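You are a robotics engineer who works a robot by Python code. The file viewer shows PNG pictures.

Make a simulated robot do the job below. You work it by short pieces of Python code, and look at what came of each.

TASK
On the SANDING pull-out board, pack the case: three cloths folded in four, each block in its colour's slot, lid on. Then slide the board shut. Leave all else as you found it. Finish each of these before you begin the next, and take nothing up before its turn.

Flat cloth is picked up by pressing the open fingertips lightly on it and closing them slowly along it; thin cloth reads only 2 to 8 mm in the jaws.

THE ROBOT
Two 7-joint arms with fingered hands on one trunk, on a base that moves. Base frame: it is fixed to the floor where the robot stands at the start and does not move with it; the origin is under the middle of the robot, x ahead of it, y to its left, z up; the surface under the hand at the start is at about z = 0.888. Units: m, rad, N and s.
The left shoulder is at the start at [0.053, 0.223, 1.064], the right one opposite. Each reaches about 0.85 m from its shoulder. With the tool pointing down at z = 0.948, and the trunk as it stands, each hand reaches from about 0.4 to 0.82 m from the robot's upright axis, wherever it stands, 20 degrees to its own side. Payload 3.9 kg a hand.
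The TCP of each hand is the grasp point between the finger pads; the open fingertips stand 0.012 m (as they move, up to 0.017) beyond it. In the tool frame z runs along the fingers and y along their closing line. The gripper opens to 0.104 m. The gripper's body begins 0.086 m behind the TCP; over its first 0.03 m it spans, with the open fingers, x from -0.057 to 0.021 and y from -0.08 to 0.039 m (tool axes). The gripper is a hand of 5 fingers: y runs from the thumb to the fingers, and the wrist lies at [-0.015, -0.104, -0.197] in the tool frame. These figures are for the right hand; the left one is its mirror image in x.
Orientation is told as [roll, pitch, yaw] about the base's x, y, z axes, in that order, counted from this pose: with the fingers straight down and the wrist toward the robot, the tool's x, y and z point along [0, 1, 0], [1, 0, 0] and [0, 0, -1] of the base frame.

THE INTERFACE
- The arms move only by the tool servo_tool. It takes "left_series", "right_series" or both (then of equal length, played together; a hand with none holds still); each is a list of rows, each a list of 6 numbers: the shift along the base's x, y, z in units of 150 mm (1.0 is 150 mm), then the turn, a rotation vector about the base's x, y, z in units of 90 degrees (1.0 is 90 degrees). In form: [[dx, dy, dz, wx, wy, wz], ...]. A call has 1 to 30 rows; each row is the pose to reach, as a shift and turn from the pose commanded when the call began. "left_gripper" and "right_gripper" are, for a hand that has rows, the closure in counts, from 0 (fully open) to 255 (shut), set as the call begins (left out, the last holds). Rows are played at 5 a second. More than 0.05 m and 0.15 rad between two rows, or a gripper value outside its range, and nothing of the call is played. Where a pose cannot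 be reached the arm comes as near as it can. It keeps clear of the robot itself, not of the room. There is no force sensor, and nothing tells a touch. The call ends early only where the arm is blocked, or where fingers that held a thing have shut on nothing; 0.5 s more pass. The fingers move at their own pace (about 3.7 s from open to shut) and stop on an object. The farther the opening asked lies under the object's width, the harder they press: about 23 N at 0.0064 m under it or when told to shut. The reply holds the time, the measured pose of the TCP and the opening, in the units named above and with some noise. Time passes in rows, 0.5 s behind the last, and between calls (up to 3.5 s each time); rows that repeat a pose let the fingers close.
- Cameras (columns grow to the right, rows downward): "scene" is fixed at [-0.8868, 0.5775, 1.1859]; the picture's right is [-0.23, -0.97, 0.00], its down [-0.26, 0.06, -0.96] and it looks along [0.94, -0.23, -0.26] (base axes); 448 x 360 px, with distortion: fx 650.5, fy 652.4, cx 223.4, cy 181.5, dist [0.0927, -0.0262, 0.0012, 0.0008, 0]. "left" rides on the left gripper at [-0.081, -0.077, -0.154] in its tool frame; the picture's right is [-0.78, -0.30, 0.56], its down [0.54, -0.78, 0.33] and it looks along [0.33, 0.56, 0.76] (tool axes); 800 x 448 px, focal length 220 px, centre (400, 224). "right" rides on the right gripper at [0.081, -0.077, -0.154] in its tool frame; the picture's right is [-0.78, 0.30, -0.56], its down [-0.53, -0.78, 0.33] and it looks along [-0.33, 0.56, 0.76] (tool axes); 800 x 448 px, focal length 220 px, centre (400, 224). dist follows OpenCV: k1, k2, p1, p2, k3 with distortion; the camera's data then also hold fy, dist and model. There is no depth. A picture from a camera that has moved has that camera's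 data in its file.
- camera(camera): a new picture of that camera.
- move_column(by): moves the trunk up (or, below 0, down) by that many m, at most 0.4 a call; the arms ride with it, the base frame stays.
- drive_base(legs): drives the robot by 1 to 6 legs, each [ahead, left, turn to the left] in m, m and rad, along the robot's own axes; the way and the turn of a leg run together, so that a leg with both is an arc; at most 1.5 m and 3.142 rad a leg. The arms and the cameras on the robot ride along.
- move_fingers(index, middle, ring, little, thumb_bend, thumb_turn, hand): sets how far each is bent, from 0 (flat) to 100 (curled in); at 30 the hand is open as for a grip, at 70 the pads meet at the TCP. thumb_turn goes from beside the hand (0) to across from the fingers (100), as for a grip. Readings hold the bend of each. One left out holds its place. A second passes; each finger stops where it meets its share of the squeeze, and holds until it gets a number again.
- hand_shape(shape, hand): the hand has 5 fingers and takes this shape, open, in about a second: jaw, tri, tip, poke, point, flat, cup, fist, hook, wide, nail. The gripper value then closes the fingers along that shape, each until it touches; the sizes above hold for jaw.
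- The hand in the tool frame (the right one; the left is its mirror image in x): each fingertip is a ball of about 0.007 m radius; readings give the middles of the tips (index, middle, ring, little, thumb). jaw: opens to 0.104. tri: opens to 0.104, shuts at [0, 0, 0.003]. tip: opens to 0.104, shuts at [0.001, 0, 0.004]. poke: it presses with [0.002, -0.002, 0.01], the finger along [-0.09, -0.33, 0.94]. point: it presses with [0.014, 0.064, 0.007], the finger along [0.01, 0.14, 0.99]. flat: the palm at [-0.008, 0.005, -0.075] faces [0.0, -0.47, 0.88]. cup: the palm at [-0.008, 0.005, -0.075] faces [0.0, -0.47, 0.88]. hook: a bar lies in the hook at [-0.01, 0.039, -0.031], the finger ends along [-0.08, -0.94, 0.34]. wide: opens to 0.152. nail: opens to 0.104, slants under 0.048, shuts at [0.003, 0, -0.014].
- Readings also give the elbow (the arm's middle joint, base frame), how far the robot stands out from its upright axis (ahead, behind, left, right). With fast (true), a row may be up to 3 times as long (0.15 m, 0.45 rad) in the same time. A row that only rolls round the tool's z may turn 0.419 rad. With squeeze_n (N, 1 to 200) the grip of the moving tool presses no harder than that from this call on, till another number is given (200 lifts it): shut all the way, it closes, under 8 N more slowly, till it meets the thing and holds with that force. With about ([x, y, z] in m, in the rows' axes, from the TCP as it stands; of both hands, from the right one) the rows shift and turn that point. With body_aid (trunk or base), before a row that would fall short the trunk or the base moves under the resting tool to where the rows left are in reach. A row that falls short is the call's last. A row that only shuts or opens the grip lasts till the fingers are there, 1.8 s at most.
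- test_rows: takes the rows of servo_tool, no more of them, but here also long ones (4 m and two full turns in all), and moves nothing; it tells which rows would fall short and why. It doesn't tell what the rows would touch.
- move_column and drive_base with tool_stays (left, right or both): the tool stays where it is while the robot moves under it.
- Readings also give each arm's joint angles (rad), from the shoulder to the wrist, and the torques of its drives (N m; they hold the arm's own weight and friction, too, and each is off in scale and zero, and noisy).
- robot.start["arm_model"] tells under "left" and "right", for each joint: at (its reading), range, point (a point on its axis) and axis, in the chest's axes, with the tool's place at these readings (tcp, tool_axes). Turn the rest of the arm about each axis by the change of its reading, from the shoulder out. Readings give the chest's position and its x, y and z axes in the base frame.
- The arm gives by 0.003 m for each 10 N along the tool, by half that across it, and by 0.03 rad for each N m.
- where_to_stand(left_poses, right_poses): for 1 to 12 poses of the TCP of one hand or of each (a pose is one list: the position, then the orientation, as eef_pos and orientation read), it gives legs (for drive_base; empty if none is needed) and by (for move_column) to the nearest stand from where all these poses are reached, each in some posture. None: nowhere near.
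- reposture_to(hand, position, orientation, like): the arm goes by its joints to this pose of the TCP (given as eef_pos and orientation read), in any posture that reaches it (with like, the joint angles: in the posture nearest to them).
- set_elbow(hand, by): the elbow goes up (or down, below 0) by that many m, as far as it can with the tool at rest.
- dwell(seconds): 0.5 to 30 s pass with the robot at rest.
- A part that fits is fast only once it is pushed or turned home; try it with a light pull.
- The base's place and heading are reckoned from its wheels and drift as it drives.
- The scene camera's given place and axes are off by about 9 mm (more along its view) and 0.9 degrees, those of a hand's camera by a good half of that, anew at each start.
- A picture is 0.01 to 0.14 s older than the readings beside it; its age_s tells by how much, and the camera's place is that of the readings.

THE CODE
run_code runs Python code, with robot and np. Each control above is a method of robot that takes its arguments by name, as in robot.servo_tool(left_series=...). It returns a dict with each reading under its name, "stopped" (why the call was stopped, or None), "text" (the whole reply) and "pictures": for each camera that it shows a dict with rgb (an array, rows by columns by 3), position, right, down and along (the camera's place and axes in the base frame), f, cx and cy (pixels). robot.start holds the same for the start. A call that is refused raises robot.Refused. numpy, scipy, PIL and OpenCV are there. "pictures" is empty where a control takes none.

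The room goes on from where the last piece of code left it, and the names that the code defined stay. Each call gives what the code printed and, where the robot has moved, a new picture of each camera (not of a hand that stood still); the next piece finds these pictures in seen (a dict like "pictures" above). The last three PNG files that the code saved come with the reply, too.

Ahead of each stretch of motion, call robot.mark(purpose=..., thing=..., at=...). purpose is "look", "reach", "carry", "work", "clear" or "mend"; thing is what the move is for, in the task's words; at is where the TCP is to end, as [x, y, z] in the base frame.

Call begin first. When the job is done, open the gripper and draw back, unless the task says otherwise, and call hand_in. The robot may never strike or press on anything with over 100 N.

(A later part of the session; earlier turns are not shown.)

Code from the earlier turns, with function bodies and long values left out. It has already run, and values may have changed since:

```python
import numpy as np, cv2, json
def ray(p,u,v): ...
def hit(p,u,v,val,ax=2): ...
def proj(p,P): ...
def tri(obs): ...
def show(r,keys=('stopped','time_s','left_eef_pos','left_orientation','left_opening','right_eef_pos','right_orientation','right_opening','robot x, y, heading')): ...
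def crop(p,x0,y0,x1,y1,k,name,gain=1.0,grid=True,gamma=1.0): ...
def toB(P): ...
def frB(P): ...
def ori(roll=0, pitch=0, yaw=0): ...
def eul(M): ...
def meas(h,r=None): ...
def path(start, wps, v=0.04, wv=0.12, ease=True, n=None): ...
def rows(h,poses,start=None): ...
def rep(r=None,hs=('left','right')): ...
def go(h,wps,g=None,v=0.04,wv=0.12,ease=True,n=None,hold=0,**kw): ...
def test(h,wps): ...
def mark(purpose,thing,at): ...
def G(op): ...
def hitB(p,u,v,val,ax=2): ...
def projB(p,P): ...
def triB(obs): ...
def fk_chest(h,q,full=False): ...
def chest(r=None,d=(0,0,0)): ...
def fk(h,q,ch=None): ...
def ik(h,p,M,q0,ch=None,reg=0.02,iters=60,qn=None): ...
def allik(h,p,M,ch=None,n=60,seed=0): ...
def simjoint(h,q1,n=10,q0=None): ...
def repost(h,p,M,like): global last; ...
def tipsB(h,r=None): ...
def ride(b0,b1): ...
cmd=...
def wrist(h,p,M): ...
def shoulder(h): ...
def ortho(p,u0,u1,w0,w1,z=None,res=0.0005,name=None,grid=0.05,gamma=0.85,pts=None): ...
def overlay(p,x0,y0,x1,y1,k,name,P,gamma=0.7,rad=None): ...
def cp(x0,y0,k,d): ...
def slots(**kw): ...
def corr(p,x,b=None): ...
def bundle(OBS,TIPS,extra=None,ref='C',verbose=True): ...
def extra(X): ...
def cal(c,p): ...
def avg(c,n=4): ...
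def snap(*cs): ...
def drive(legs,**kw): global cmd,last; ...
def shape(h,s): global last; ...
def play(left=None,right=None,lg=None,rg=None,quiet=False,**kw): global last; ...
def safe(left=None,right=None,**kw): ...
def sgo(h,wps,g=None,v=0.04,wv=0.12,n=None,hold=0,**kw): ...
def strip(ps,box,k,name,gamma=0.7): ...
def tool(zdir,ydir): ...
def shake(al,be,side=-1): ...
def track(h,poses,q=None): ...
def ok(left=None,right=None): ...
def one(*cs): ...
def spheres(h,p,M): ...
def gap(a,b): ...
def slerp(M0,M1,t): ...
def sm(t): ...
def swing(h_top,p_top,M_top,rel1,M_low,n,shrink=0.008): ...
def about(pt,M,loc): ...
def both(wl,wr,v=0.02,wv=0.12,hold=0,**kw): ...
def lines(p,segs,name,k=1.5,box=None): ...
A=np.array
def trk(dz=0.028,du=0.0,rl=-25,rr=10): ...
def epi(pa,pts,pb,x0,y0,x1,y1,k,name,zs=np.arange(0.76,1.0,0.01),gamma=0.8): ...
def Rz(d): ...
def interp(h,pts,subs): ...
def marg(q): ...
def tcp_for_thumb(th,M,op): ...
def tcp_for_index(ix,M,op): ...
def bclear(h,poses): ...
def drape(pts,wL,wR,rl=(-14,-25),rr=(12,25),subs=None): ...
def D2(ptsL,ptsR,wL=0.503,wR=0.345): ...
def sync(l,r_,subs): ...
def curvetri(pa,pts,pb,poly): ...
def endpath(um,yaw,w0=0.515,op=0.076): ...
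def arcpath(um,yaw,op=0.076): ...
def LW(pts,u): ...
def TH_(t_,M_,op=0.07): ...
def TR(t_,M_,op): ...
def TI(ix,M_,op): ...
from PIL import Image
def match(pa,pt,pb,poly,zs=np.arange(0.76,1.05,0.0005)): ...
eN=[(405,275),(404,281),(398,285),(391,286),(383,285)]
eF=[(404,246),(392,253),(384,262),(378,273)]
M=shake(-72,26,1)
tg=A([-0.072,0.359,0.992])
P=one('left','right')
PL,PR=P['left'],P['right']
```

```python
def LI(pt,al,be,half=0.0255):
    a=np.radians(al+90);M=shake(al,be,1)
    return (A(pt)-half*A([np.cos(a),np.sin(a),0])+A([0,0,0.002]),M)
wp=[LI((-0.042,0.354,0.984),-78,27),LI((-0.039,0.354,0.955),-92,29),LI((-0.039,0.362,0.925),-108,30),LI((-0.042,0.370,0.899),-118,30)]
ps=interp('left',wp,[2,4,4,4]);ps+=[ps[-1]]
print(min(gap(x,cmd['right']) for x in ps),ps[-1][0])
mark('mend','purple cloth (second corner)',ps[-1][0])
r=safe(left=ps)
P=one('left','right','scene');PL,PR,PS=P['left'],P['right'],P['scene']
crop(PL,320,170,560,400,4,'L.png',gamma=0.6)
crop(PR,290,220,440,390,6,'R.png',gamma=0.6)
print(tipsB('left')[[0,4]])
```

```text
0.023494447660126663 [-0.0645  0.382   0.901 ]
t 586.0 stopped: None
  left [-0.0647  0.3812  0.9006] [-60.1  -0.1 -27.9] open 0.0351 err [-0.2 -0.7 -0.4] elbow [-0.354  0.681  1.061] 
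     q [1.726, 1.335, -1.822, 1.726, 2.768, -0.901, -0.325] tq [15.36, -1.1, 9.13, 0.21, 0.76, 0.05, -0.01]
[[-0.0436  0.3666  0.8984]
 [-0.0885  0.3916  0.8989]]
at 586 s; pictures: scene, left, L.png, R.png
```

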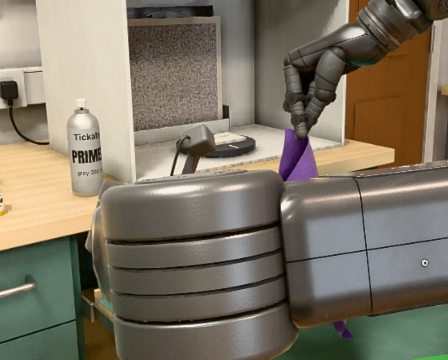

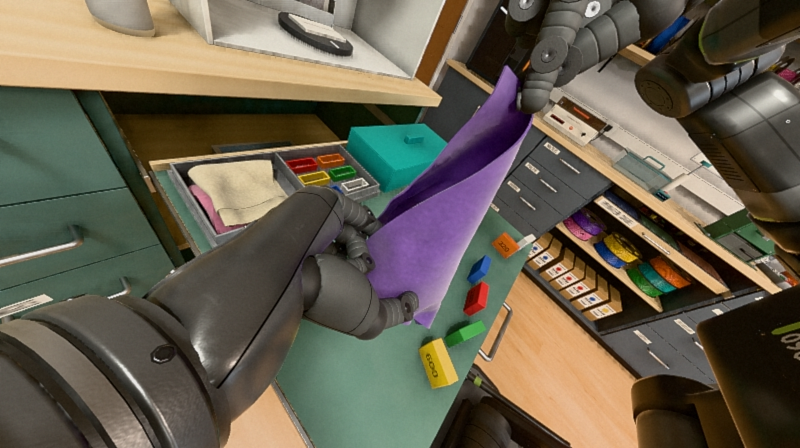

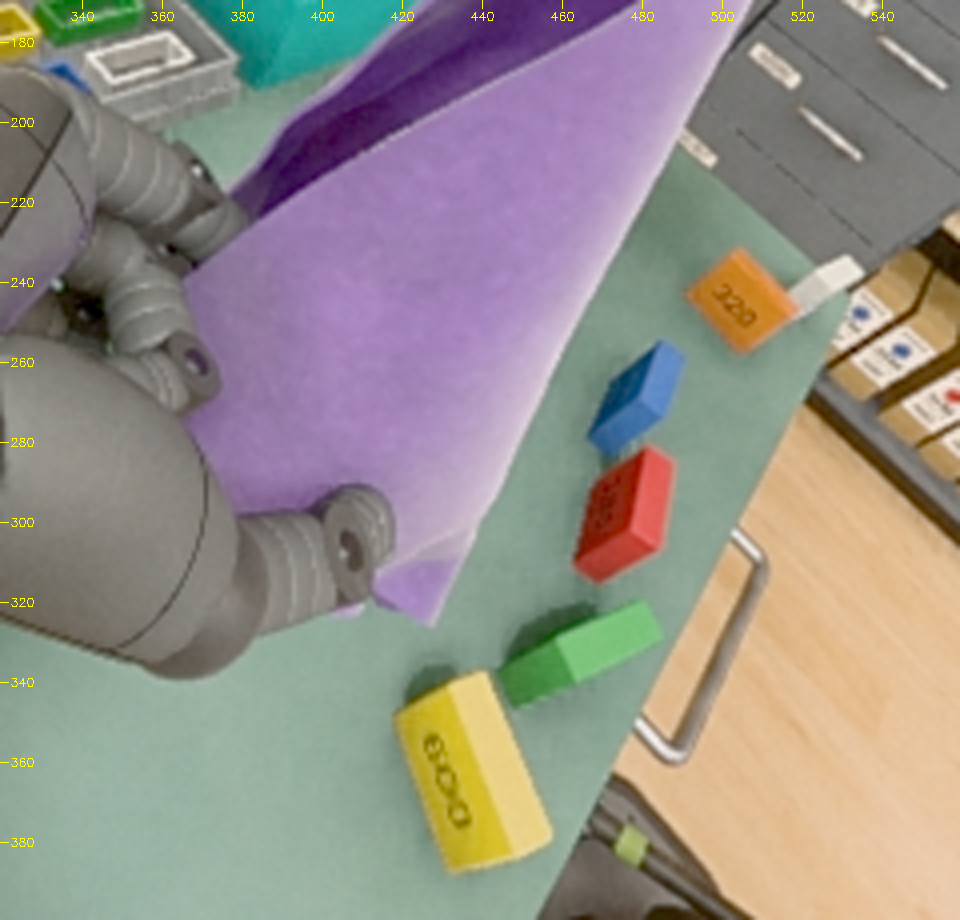

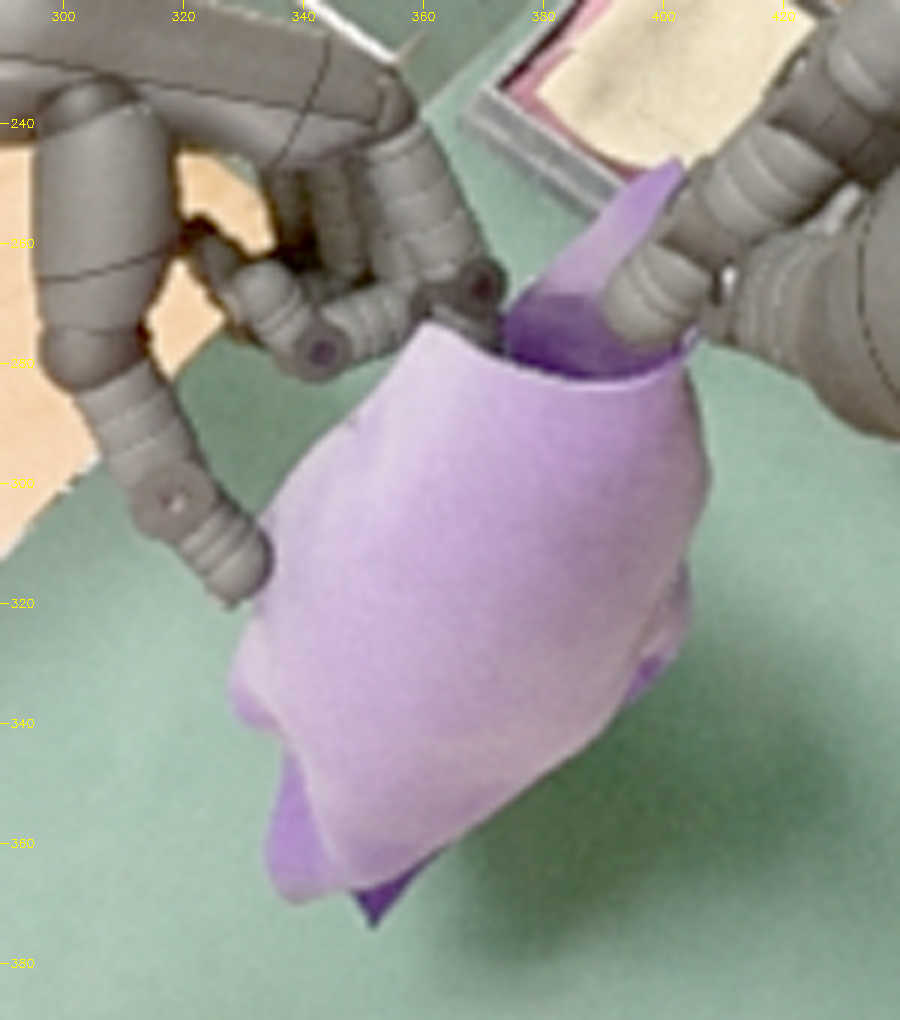

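```python
P=one('left','right');PL,PR=P['left'],P['right']
crop(PL,340,200,430,310,9,'L.png',gamma=0.6)
crop(PR,315,250,405,340,10,'R.png',gamma=0.6)
print(projB(PL,tipsB('left')[[0,4]]),projB(PR,tipsB('left')[[0,4]]))
print(triB([(PL,363,240),(PR,360.5,273)]))
```

```text
[[393.2379 247.9366]
 [410.6683 303.5436]] [[365.0158 296.7202]
 [328.3558 313.1987]]
(array([-0.0248,  0.3916,  0.9067]), array([1.7, 1. ]))
at 586 s; pictures: L.png, R.png
```

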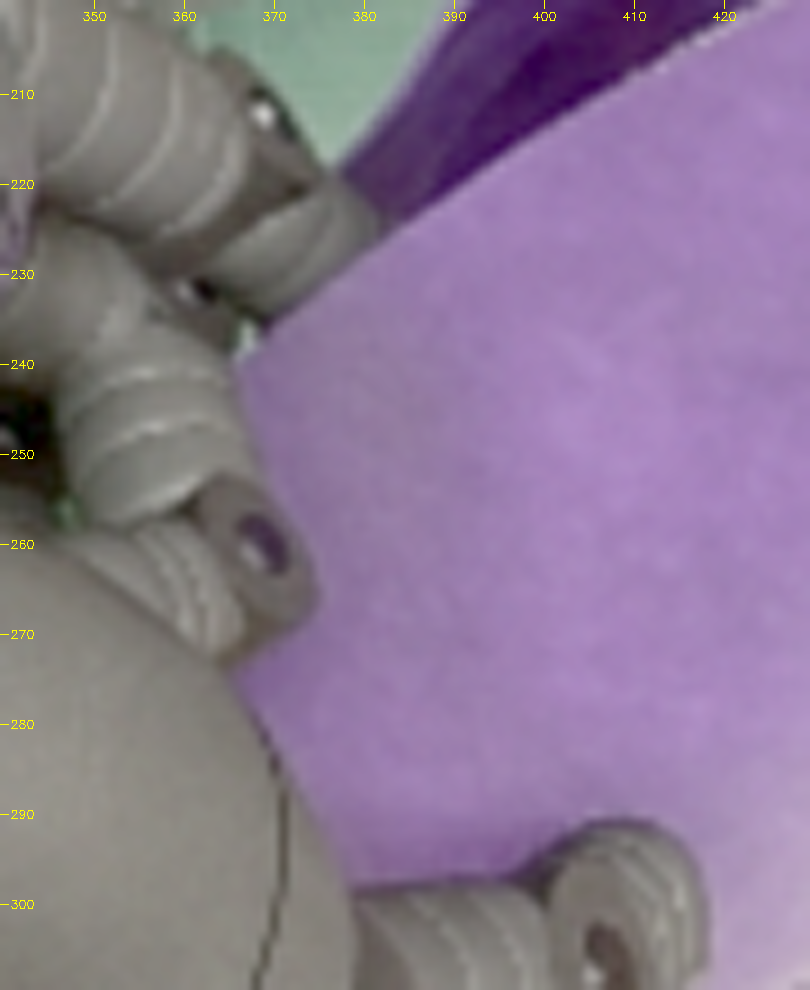

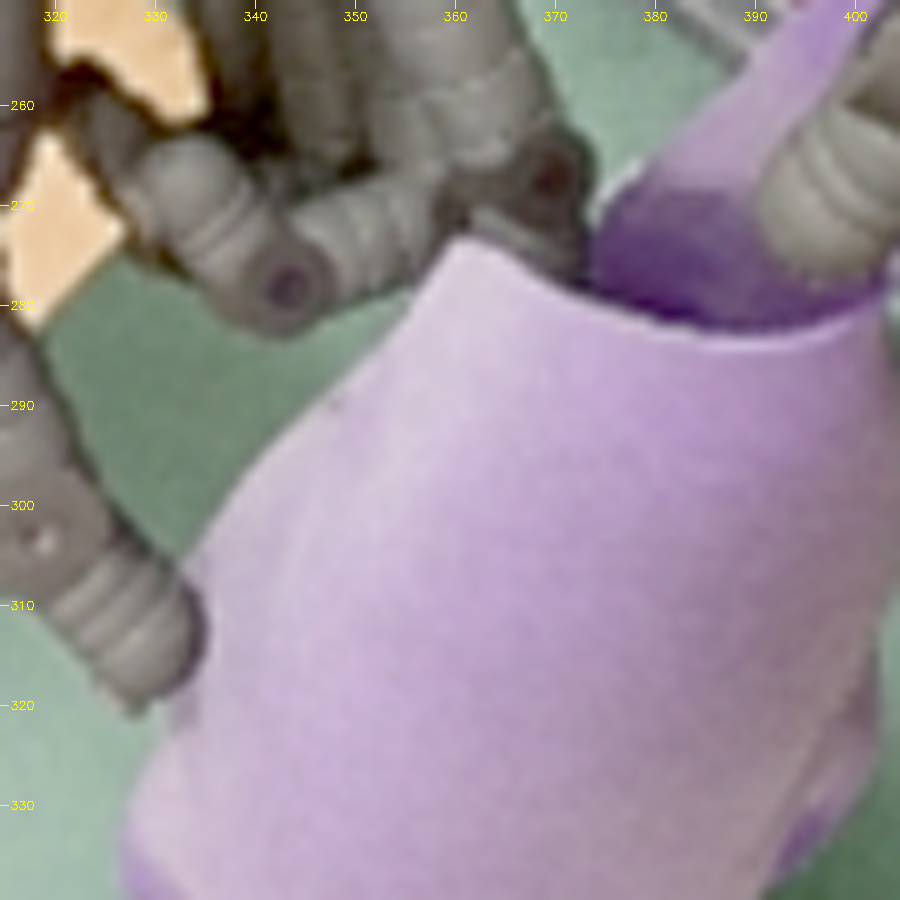

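```python
M=shake(-120,30,1);a_=np.radians(-30);y=A([np.cos(a_),np.sin(a_),0])
it=A([-0.039,0.378,0.897])
ps=[]
i0=A([-0.042,0.370,0.899])
for k,h in enumerate([0.024,0.021,0.018,0.015,0.012,0.010,0.009,0.009,0.009]):
    s=min(1,(k+1)/3);ps.append((i0*(1-s)+it*s-h*y+A([0,0,0.002+0.004*max(0,min(1,(k-3)/3))]),M))
mark('mend','purple cloth (second corner)',ps[-1][0])
r=safe(left=ps,lg=G(0.002),squeeze_n=10)
P=one('left','right');PL,PR=P['left'],P['right']
crop(PL,340,190,480,330,7,'L.png',gamma=0.6)
crop(PR,300,230,430,380,7,'R.png',gamma=0.6)
print(r['left_fingertips'],r['left_bend'])
```

```text
t 588.7 stopped: None
  left [-0.0464  0.3818  0.9028] [-59.9   0.  -29.9] open 0.003 err [ 0.4 -0.7 -0.2] elbow [-0.334  0.675  1.051] 
     q [1.614, 1.271, -1.67, 1.628, 2.731, -0.977, -0.302] tq [16.74, 0.49, 9.06, 0.81, 0.81, 0.05, -0.08]
[[-0.0014, 0.0068, 0.0029], [0.0077, -0.0034, -0.0552], [0.0244, -0.0056, -0.0635], [0.0359, -0.0071, -0.0679], [-0.0004, -0.0064, 0.003]] [70.0, 98.0, 100.0, 100.0, 71.0, 100.0]
at 589 s; pictures: scene, left, L.png, R.png
```

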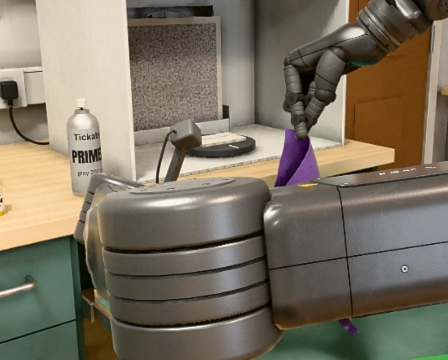

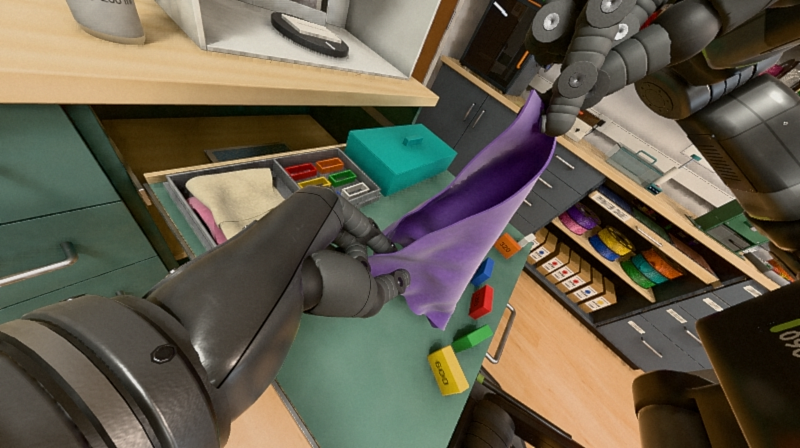

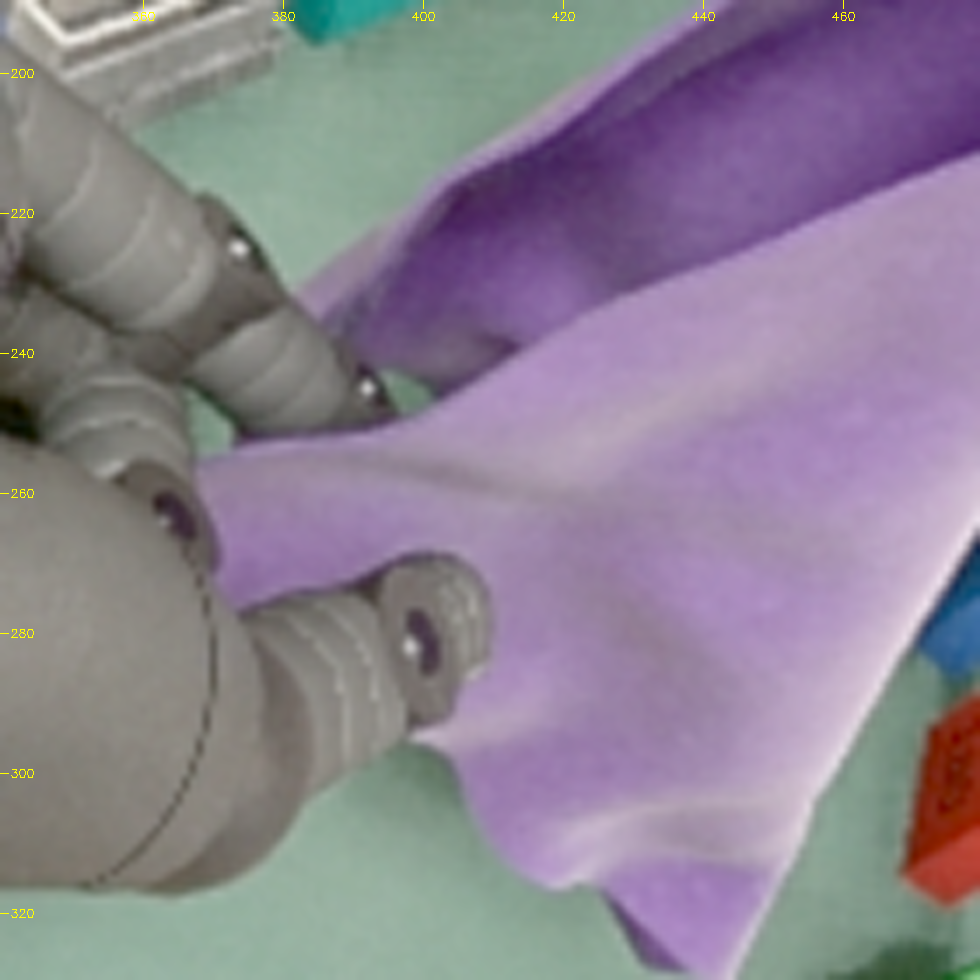

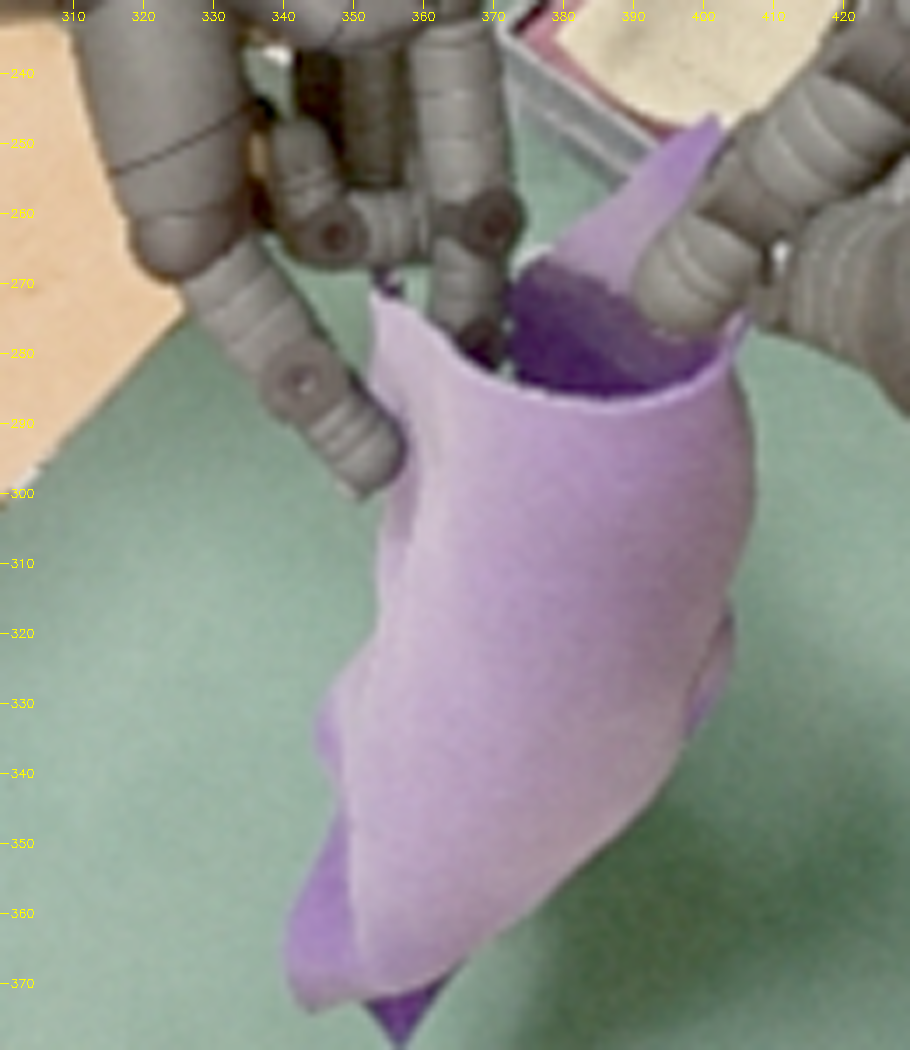

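```python
for Mr in (ori(20,-15,-15),ori(22,-15,-30),ori(28,-15,-40)):
  for Ml in (ori(-14,-25,-25),ori(-20,-25,-25)):
    S=swing('right',[-0.085,0.357,0.985],Mr,[0,0.144,-0.023],Ml,18,shrink=0.004)
    print(eul(Mr),eul(Ml),round(min(gap(x,y) for x,y in zip(S['left'],S['right'])),3),round(gap(S['left'][-1],S['right'][-1]),3),ok(**S)[:200])
```

```text
[ 20. -15. -15.] [-14. -25. -25.] 0.072 0.072 OK
[ 20. -15. -15.] [-20. -25. -25.] 0.085 0.085 OK
[ 22. -15. -30.] [-14. -25. -25.] 0.06 0.06 OK
[ 22. -15. -30.] [-20. -25. -25.] 0.07 0.07 OK
[ 28. -15. -40.] [-14. -25. -25.] 0.06 0.06 right hand would fall short: row 16, 17, 18 (row 16: the arm would meet the robot's body; short by 0.003 m and 0.052 rad; no clear posture reaches the last pose from here; it does with the base 0.0 m 
[ 28. -15. -40.] [-20. -25. -25.] 0.07 0.07 right hand would fall short: row 16, 17, 18 (row 16: the arm would meet the robot's body; short by 0.003 m and 0.052 rad; no clear posture reaches the last pose from here; it does with the base 0.0 m 
at 593 s; pictures: scene, left
```

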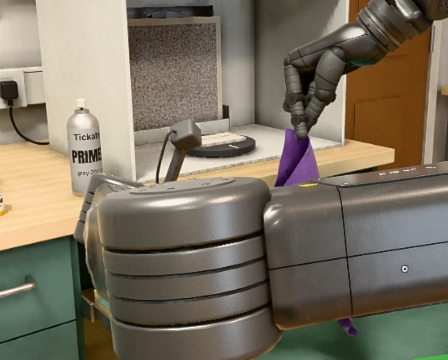

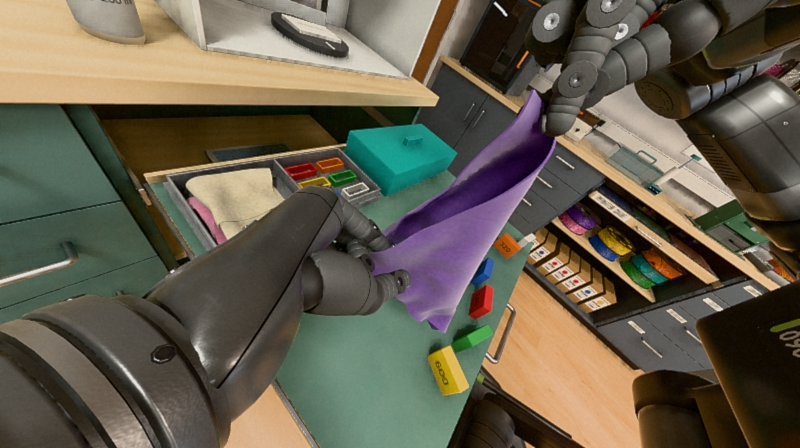

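```python
S=swing('right',[-0.075,0.357,0.985],ori(22,-15,-28),[0,0.142,-0.023],ori(-16,-25,-25),18,shrink=0.004)
for h in S: S[h]+=[S[h][-1]]
mark('work','purple cloth (spread between both hands)',S['left'][-1][0])
r=safe(**S)
P=one('left','right','scene');PL,PR,PS=P['left'],P['right'],P['scene']
crop(PL,330,180,640,448,3,'L.png',gamma=0.7)
crop(PR,200,180,500,448,3,'R.png',gamma=0.7)
print(r['left_fingertips'],r['right_fingertips'])
```

```text
t 596.9 stopped: None
  left [-0.0755  0.4991  0.9613] [-15.7 -24.8 -25.2] open 0.0 err [-0.5  0.1 -0.7] elbow [-0.499  0.692  1.068] 
     q [1.723, 1.785, -1.504, 2.053, 2.225, -0.661, -0.435] tq [6.22, -1.09, 8.64, -0.21, 0.5, 0.63, -0.08]
  right [-0.0751  0.3574  0.9849] [ 21.9 -15.1 -28. ] open 0.0 err [-0.1  0.4 -0.1] elbow [-0.172  0.055  1.173] 
     q [2.079, -0.361, -1.611, 1.564, 1.023, -1.827, 2.412] tq [9.88, 3.08, 3.96, -1.77, -0.93, -0.36, -0.11]
[[-0.0011, 0.0081, 0.0043], [0.0092, -0.0048, -0.0481], [0.0254, -0.0071, -0.0566], [0.0363, -0.0084, -0.0636], [0.0003, -0.0063, 0.0028]] [[0.0034, -0.0094, -0.0008], [-0.0078, -0.0012, -0.0589], [-0.0252, -0.0039, -0.0648], [-0.0364, -0.0062, -0.0703], [-0.0082, 0.0019, 0.0011]]
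at 597 s; pictures: scene, right, left, L.png, R.png
```

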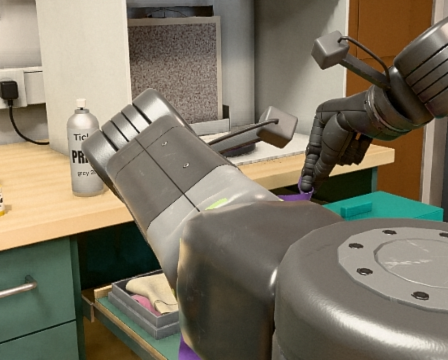

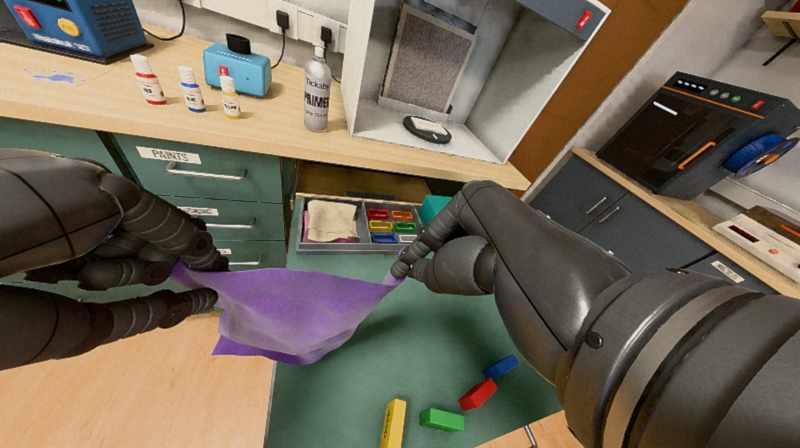

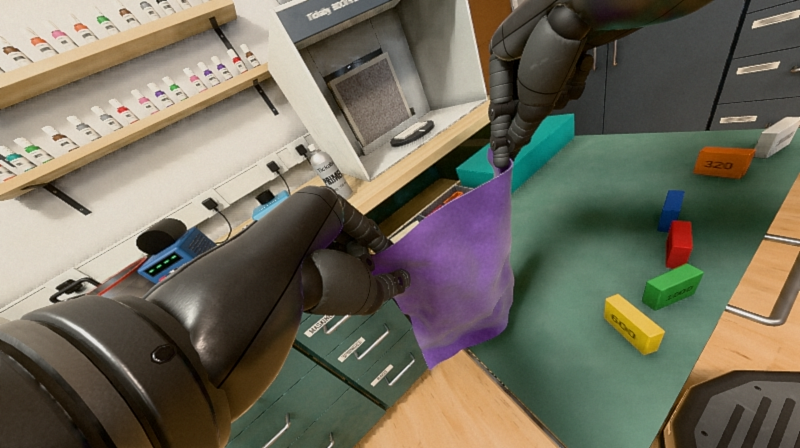

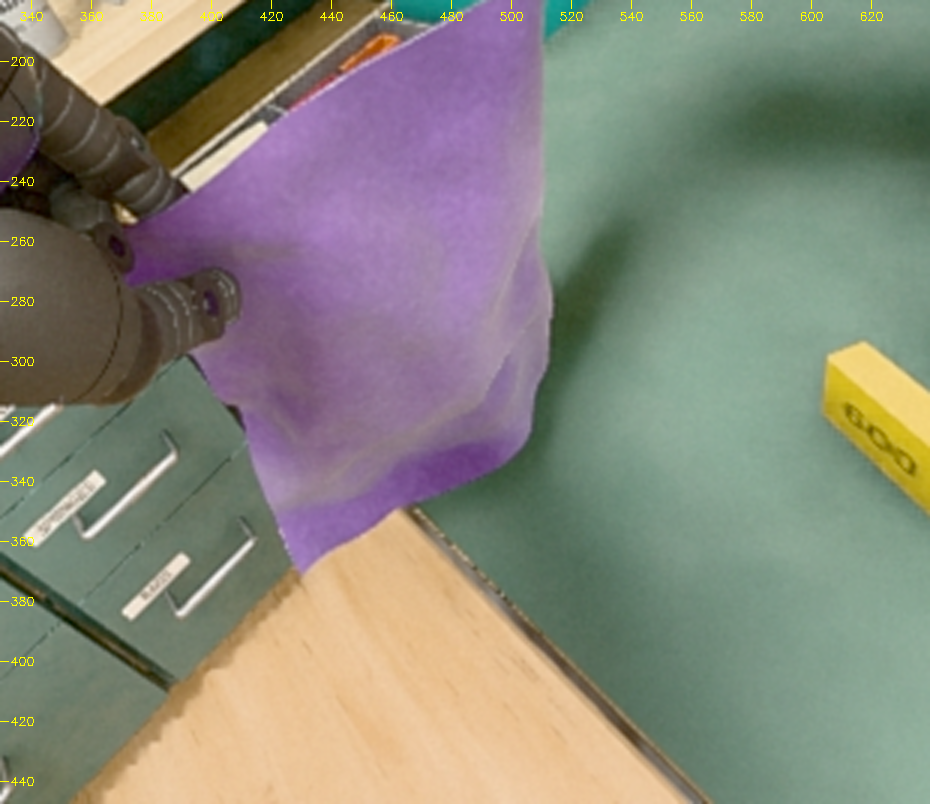

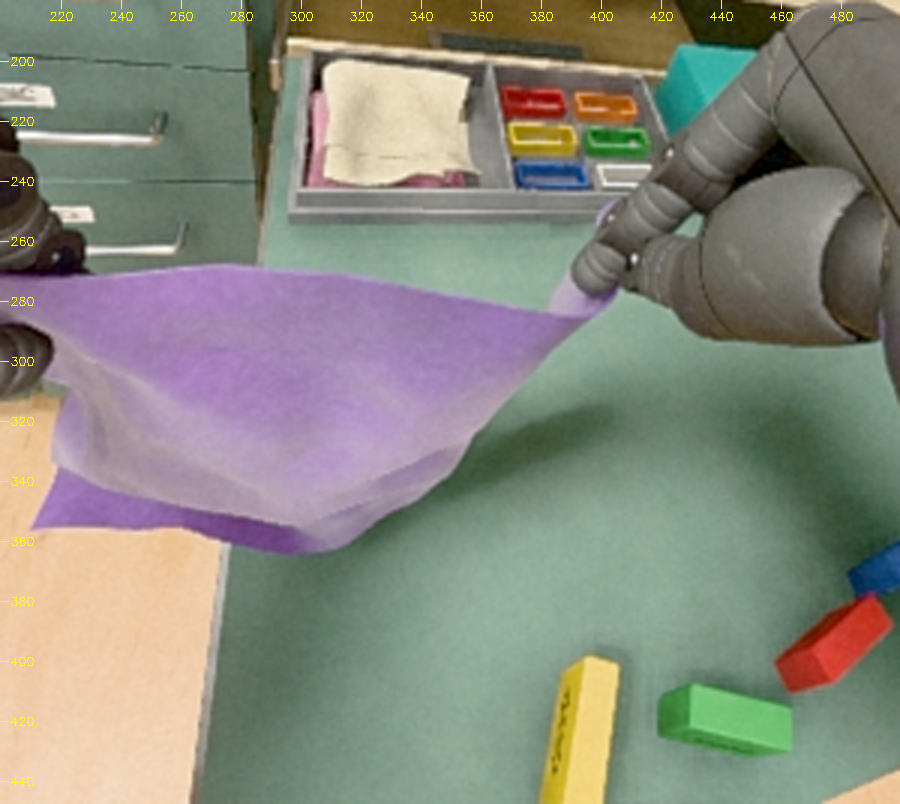

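```python
P=one('left','right','scene');PL,PR,PS=P['left'],P['right'],P['scene']
crop(PL,350,130,560,390,4,'L.png',gamma=0.7)
crop(PR,160,230,430,400,4,'R.png',gamma=0.7)
crop(PS,200,150,400,360,4,'S.png',gamma=0.7)
```

```text
at 601 s; pictures: L.png, R.png, S.png
```

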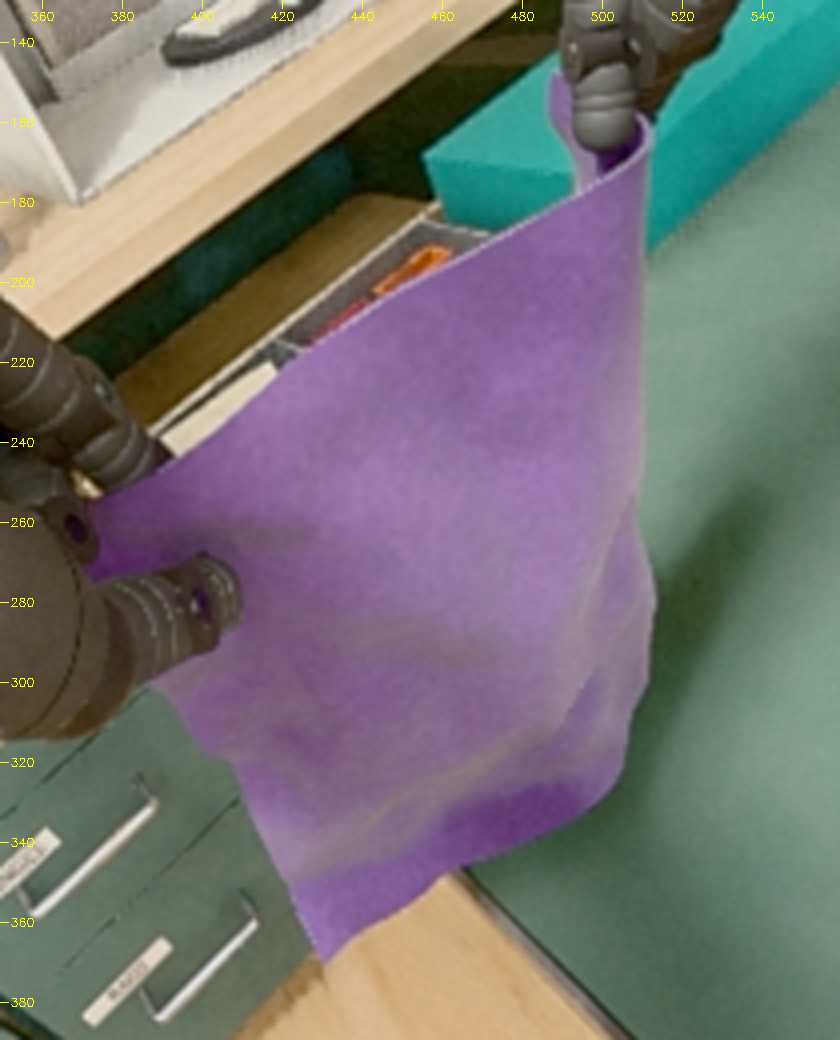

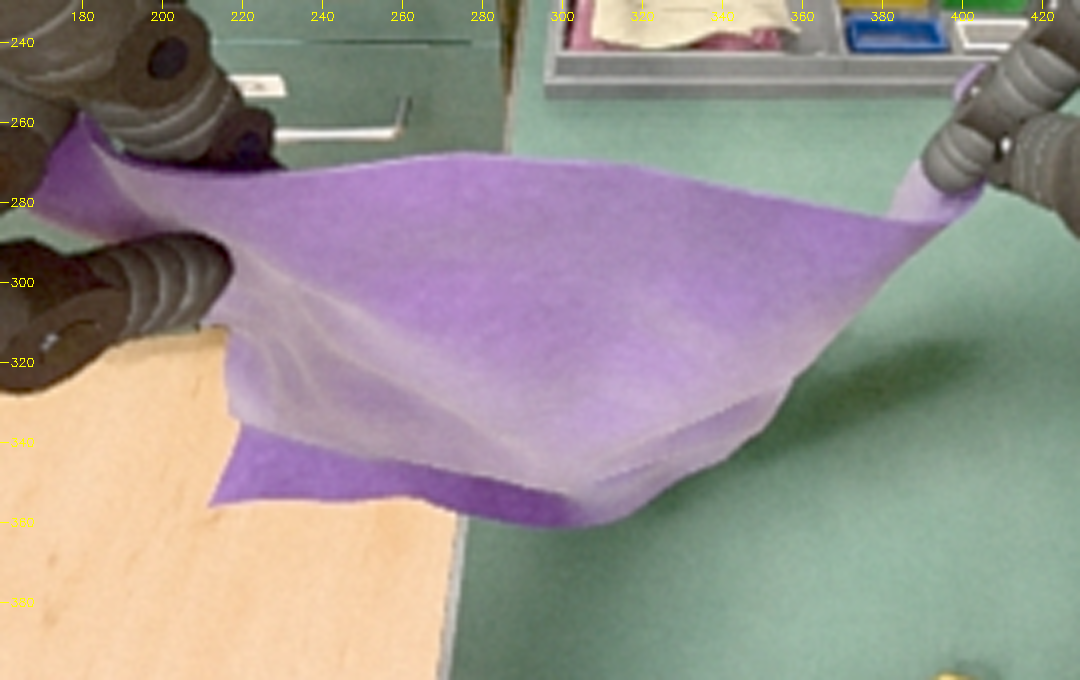

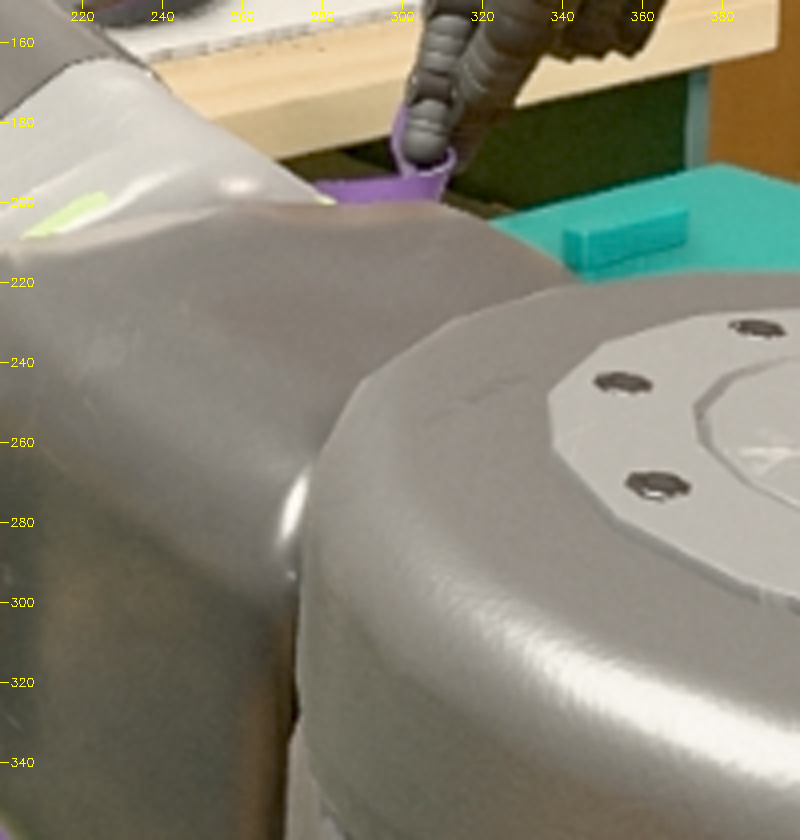

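```python
print('BL',triB([(PL,430.5,370),(PR,211.5,356)]))
hem=[(211.5,356),(240,355),(262,354),(280,359),(300,361.5),(315,359),(325,352),(340,345),(350,337),(357,325),(375,303),(392,287)]
for pt in [(445,359),(460,349),(480,340),(497,331),(505,320),(511,300),(513,280),(509,255),(511,220)]: print(pt,match(PL,pt,PR,hem,zs=np.arange(0.74,1.0,0.0005)))
top=[(180,258),(190,268),(225,272),(275,267.5),(320,271),(385,284),(400,282)]
for pt in [(375,254),(392,245),(420,222),(450,202),(480,187),(503,173)]: print('top',pt,match(PL,pt,PR,top,zs=np.arange(0.92,1.03,0.0005)))
print('K',[np.round(hitB(PR,170,262,z,2),3) for z in (0.97,0.98,0.99)],[np.round(hitB(PR,180,258,z,2),3) for z in (0.97,0.98,0.99)],[np.round(hitB(PR,167,282,z,2),3) for z in (0.96,0.97,0.98,0.99)])
print(tipsB('left')[[0,4]],tipsB('right')[[0,4]])
im=ortho(PL,-0.2,0.06,0.25,0.58,res=0.0005,name='O.png')
```

```text
BL (array([-0.0719,  0.5296,  0.8106]), array([0.6, 0.6]))
(445, 359) (array([-0.0752,  0.5095,  0.8115]), np.float64(0.0))
(460, 349) (array([-0.0751,  0.4879,  0.8015]), np.float64(0.0))
(480, 340) (array([-0.0833,  0.4624,  0.7975]), np.float64(0.1))
(497, 331) (array([-0.0894,  0.4391,  0.794 ]), np.float64(0.0))
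(505, 320) (array([-0.092 ,  0.4246,  0.8035]), np.float64(0.0))
(511, 300) (array([-0.0864,  0.4022,  0.814 ]), np.float64(0.0))
(513, 280) (array([-0.1024,  0.4075,  0.873 ]), np.float64(0.0))
(509, 255) (array([-0.0619,  0.3628,  0.8455]), np.float64(0.0))
(511, 220) (array([-0.0902,  0.379 ,  0.929 ]), np.float64(0.0))
top (375, 254) (array([-0.0713,  0.5055,  0.987 ]), np.float64(0.5))
top (392, 245) (array([-0.0771,  0.4915,  0.9875]), np.float64(0.2))
top (420, 222) (array([-0.0776,  0.4623,  0.988 ]), np.float64(0.0))
top (450, 202) (array([-0.0791,  0.4304,  0.9855]), np.float64(0.1))
top (480, 187) (array([-0.0845,  0.4004,  0.9815]), np.float64(0.0))
top (503, 173) (array([-0.092 ,  0.3792,  0.983 ]), np.float64(0.2))
K [array([-0.058,  0.522,  0.97 ]), array([-0.065,  0.517,  0.98 ]), array([-0.072,  0.511,  0.99 ])] [array([-0.055,  0.518,  0.97 ]), array([-0.062,  0.513,  0.98 ]), array([-0.069,  0.508,  0.99 ])] [array([-0.068,  0.523,  0.96 ]), array([-0.074,  0.518,  0.97 ]), array([-0.08 ,  0.513,  0.98 ]), array([-0.086,  0.508,  0.99 ])]
[[-0.0683  0.4933  0.9612]
 [-0.0798  0.5006  0.9561]] [[-0.0823  0.3644  0.9844]
 [-0.076   0.3497  0.9815]]
at 601 s; pictures: O.png
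```

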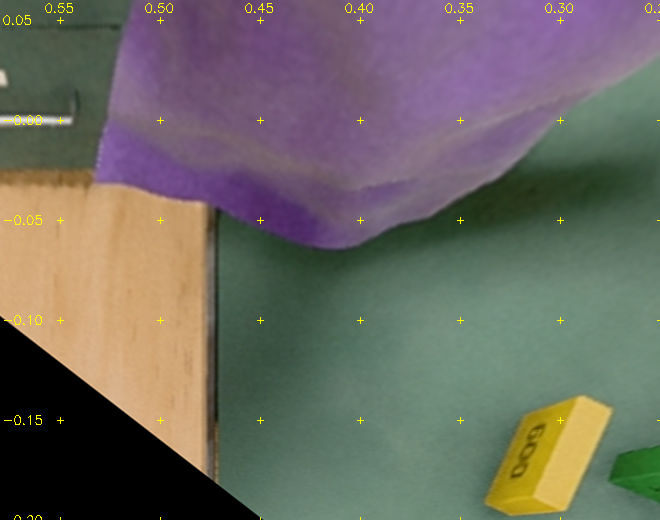

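```python
def D3(top,yawR,rollR=22,wL=0.498,wR=0.353,dl=0.027):
    L=[];R=[]
    for (u,z,ph,pl,pr),yr in zip(top,yawR):
        f=np.radians(ph)
        L.append((A([u-dl*np.sin(f),wL,z-dl*np.cos(f)+0.002]),ori(-16,pl,-25)))
        R.append((A([u,wR,z]),ori(rollR,pr,yr)))
    return L,R
top=[(-0.08,0.95,0,-25,-15),(-0.078,0.917,0,-25,-15),(-0.052,0.893,10,-25,-15),(-0.008,0.866,25,-25,-18),(0.038,0.842,38,-28,-22),(0.088,0.826,48,-32,-28)]
for yw in ([-28]*6,[-30,-34,-38,-42,-42,-42],[-32,-38,-45,-50,-50,-50]):
    L,R=D3(top,yw);L=interp('left',L,[2,2,3,4,4,4]);R=interp('right',R,[2,2,3,4,4,4])
    print(yw,round(min(gap(x,y) for x,y in zip(L,R)),3),ok(left=L,right=R)[:220])
```

```text
[-28, -28, -28, -28, -28, -28] 0.055 OK
[-30, -34, -38, -42, -42, -42] 0.046 right hand would fall short: row 5, 6, 7, 8, 9, 10, 11, 12, 13, 14, 15, 16, 17, 18, 19 (row 5: joint 2, 6 at its end (1 is at the shoulder); short by 0.011 m and 0.035 rad; no clear posture reaches the last pose from her
[-32, -38, -45, -50, -50, -50] 0.02 right hand would fall short: row 3, 4, 5, 6, 7, 8, 9, 10, 11, 12, 13, 14, 15, 16, 17, 18, 19 (row 3: joint 2, 6 at its end (1 is at the shoulder); short by 0.008 m and 0.035 rad; no clear posture reaches the last pose fr
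at 601 s; pictures: scene
```

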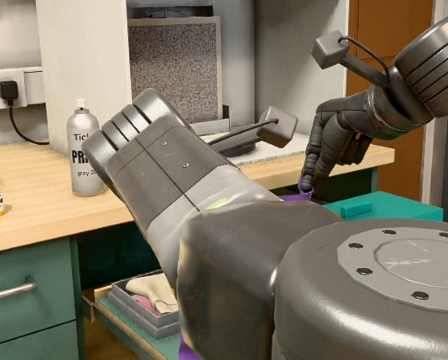

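```python
L,R=D3(top,[-28]*6);L=interp('left',L,[2,2,3,4,4,4]);R=interp('right',R,[2,2,3,4,4,4])
for Me in (ori(22,-25,-28),ori(22,-25,-15),ori(15,-30,0)):
    e=[(A([0.0,0.353,0.80]),Me),(A([-0.07,0.353,0.748]),Me)]
    print(bclear('right',e),ok(right=R+e)[:200])
mark('work','purple cloth (first fold)',L[-1][0])
r=safe(left=L,right=R)
P=one('left','right','scene');PL,PR,PS=P['left'],P['right'],P['scene']
im=np.hstack([ortho(PL,-0.16,0.14,0.26,0.58,res=0.0005),ortho(PR,-0.16,0.14,0.26,0.58,res=0.0005)]);Image.fromarray(im).save('O.png')
print(r['left_fingertips'][0],r['left_fingertips'][4],r['right_fingertips'][0],r['right_fingertips'][4])
```

```text
0.0014 OK
0.0009 OK
-0.0016 OK
t 605.4 stopped: None
  left [0.0682 0.4976 0.8088] [-15.9 -31.9 -24.7] open 0.0 err [ 0.3 -0.4 -1.1] elbow [-0.358  0.678  1.011] 
     q [1.124, 1.302, -1.307, 1.517, 2.875, -0.419, -1.342] tq [15.69, 6.19, 9.16, 1.49, 0.44, 0.06, -0.06]
  right [0.0887 0.3537 0.826 ] [ 22.  -28.  -27.8] open 0.0 err [0.7 0.7 0. ] elbow [-0.169  0.061  0.974] 
     q [1.408, -0.38, -1.646, 1.031, 0.11, -1.548, 2.047] tq [12.3, -2.89, 3.1, 1.39, -1.19, -0.11, -0.22]
[-0.0011, 0.0081, 0.0043] [0.0003, -0.0063, 0.0028] [0.0034, -0.0094, -0.0008] [-0.0082, 0.0019, 0.0011]
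at 605 s; pictures: scene, right, left, O.png
```

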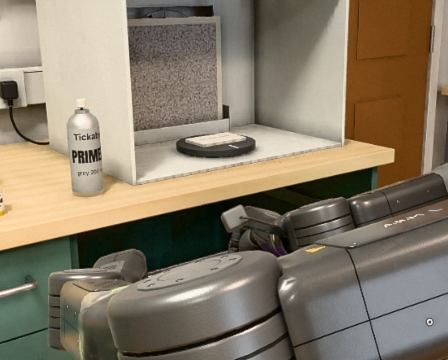

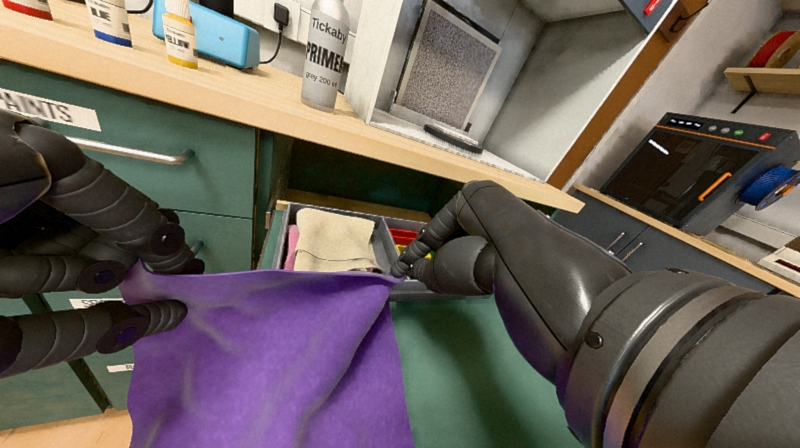

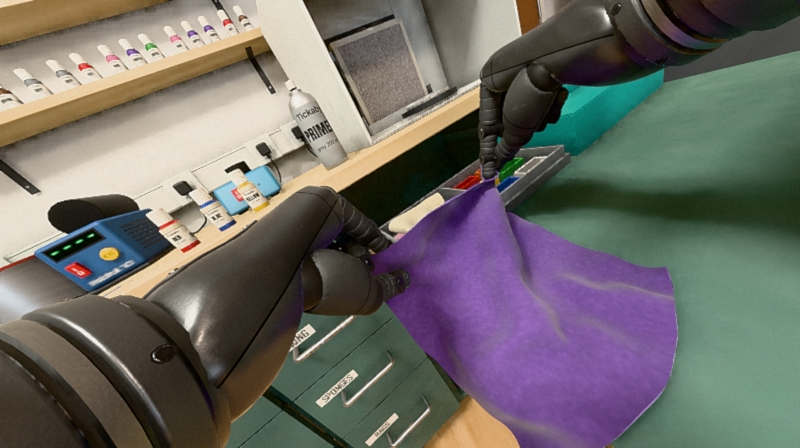

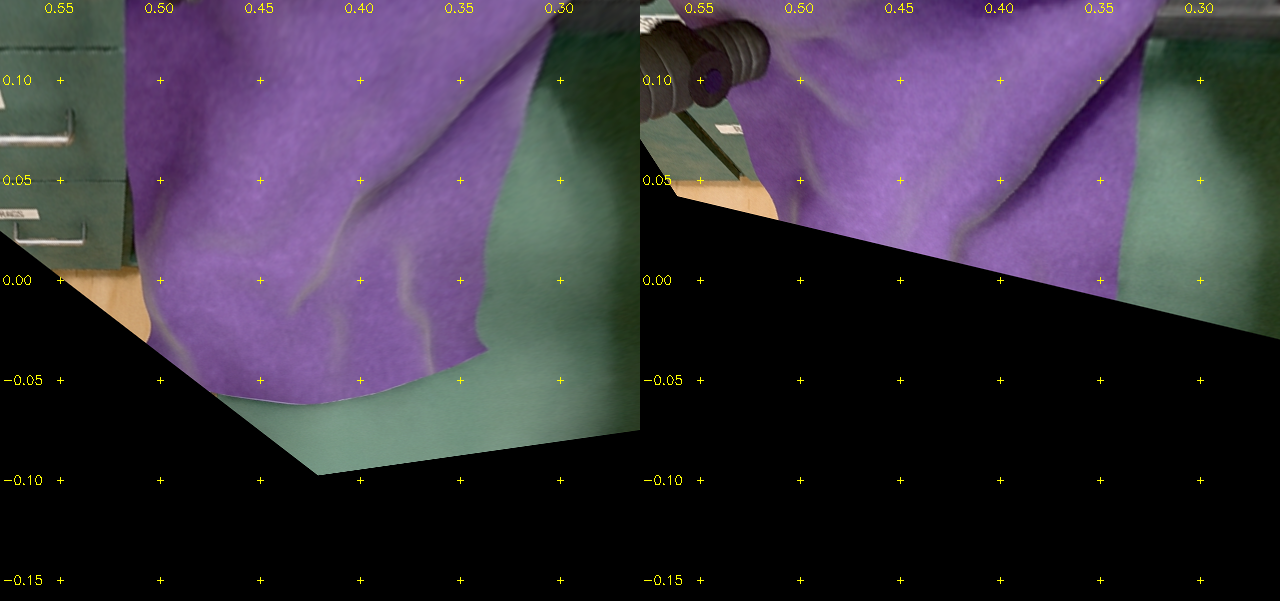

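```python
pl=[(0.052,0.797,-37),(0.027,0.790,-42),(0.002,0.778,-44),(-0.016,0.764,-46),(-0.025,0.751,-46)]
pr=[(0.067,0.815,-30),(0.033,0.809,-30),(-0.002,0.796,-30),(-0.028,0.778,-30),(-0.043,0.756,-30)]
L=interp('left',[(A([u,0.498,z]),ori(-16,p,-25)) for u,z,p in pl],[3,3,3,3,3])
R=interp('right',[(A([u,0.353,z]),ori(22,p,-28)) for u,z,p in pr],[3,3,3,3,3])
print(round(min(gap(x,y) for x,y in zip(L,R)),3),bclear('right',R),ok(left=L,right=R)[:200])
mark('work','purple cloth (first fold)',L[-1][0])
r=safe(left=L,right=R)
P=one('left','right','scene');PL,PR,PS=P['left'],P['right'],P['scene']
im=np.hstack([ortho(PL,-0.13,0.10,0.28,0.58,res=0.0005),ortho(PR,-0.13,0.10,0.28,0.58,res=0.0005)]);Image.fromarray(im).save('O.png')
```

```text
0.056 0.0114 OK
t 608.9 stopped: None
  left [-0.0254  0.4973  0.7508] [-15.9 -46.1 -25. ] open 0.0 err [-0.4 -0.7 -0.2] elbow [-0.478  0.637  0.88 ] 
     q [-0.117, 0.962, 0.033, 1.627, 2.642, -0.627, -1.595] tq [8.33, 10.14, 7.5, 5.35, 0.7, -0.12, 0.02]
  right [-0.0425  0.3535  0.7561] [ 22.2 -29.9 -27.9] open 0.0 err [0.5 0.5 0.1] elbow [-0.215  0.055  0.881] 
     q [1.063, -0.363, -1.693, 1.307, -0.25, -1.843, 2.07] tq [8.74, -6.13, 2.98, 4.33, -1.14, -0.28, -0.21]
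at 609 s; pictures: scene, right, left, O.png
```

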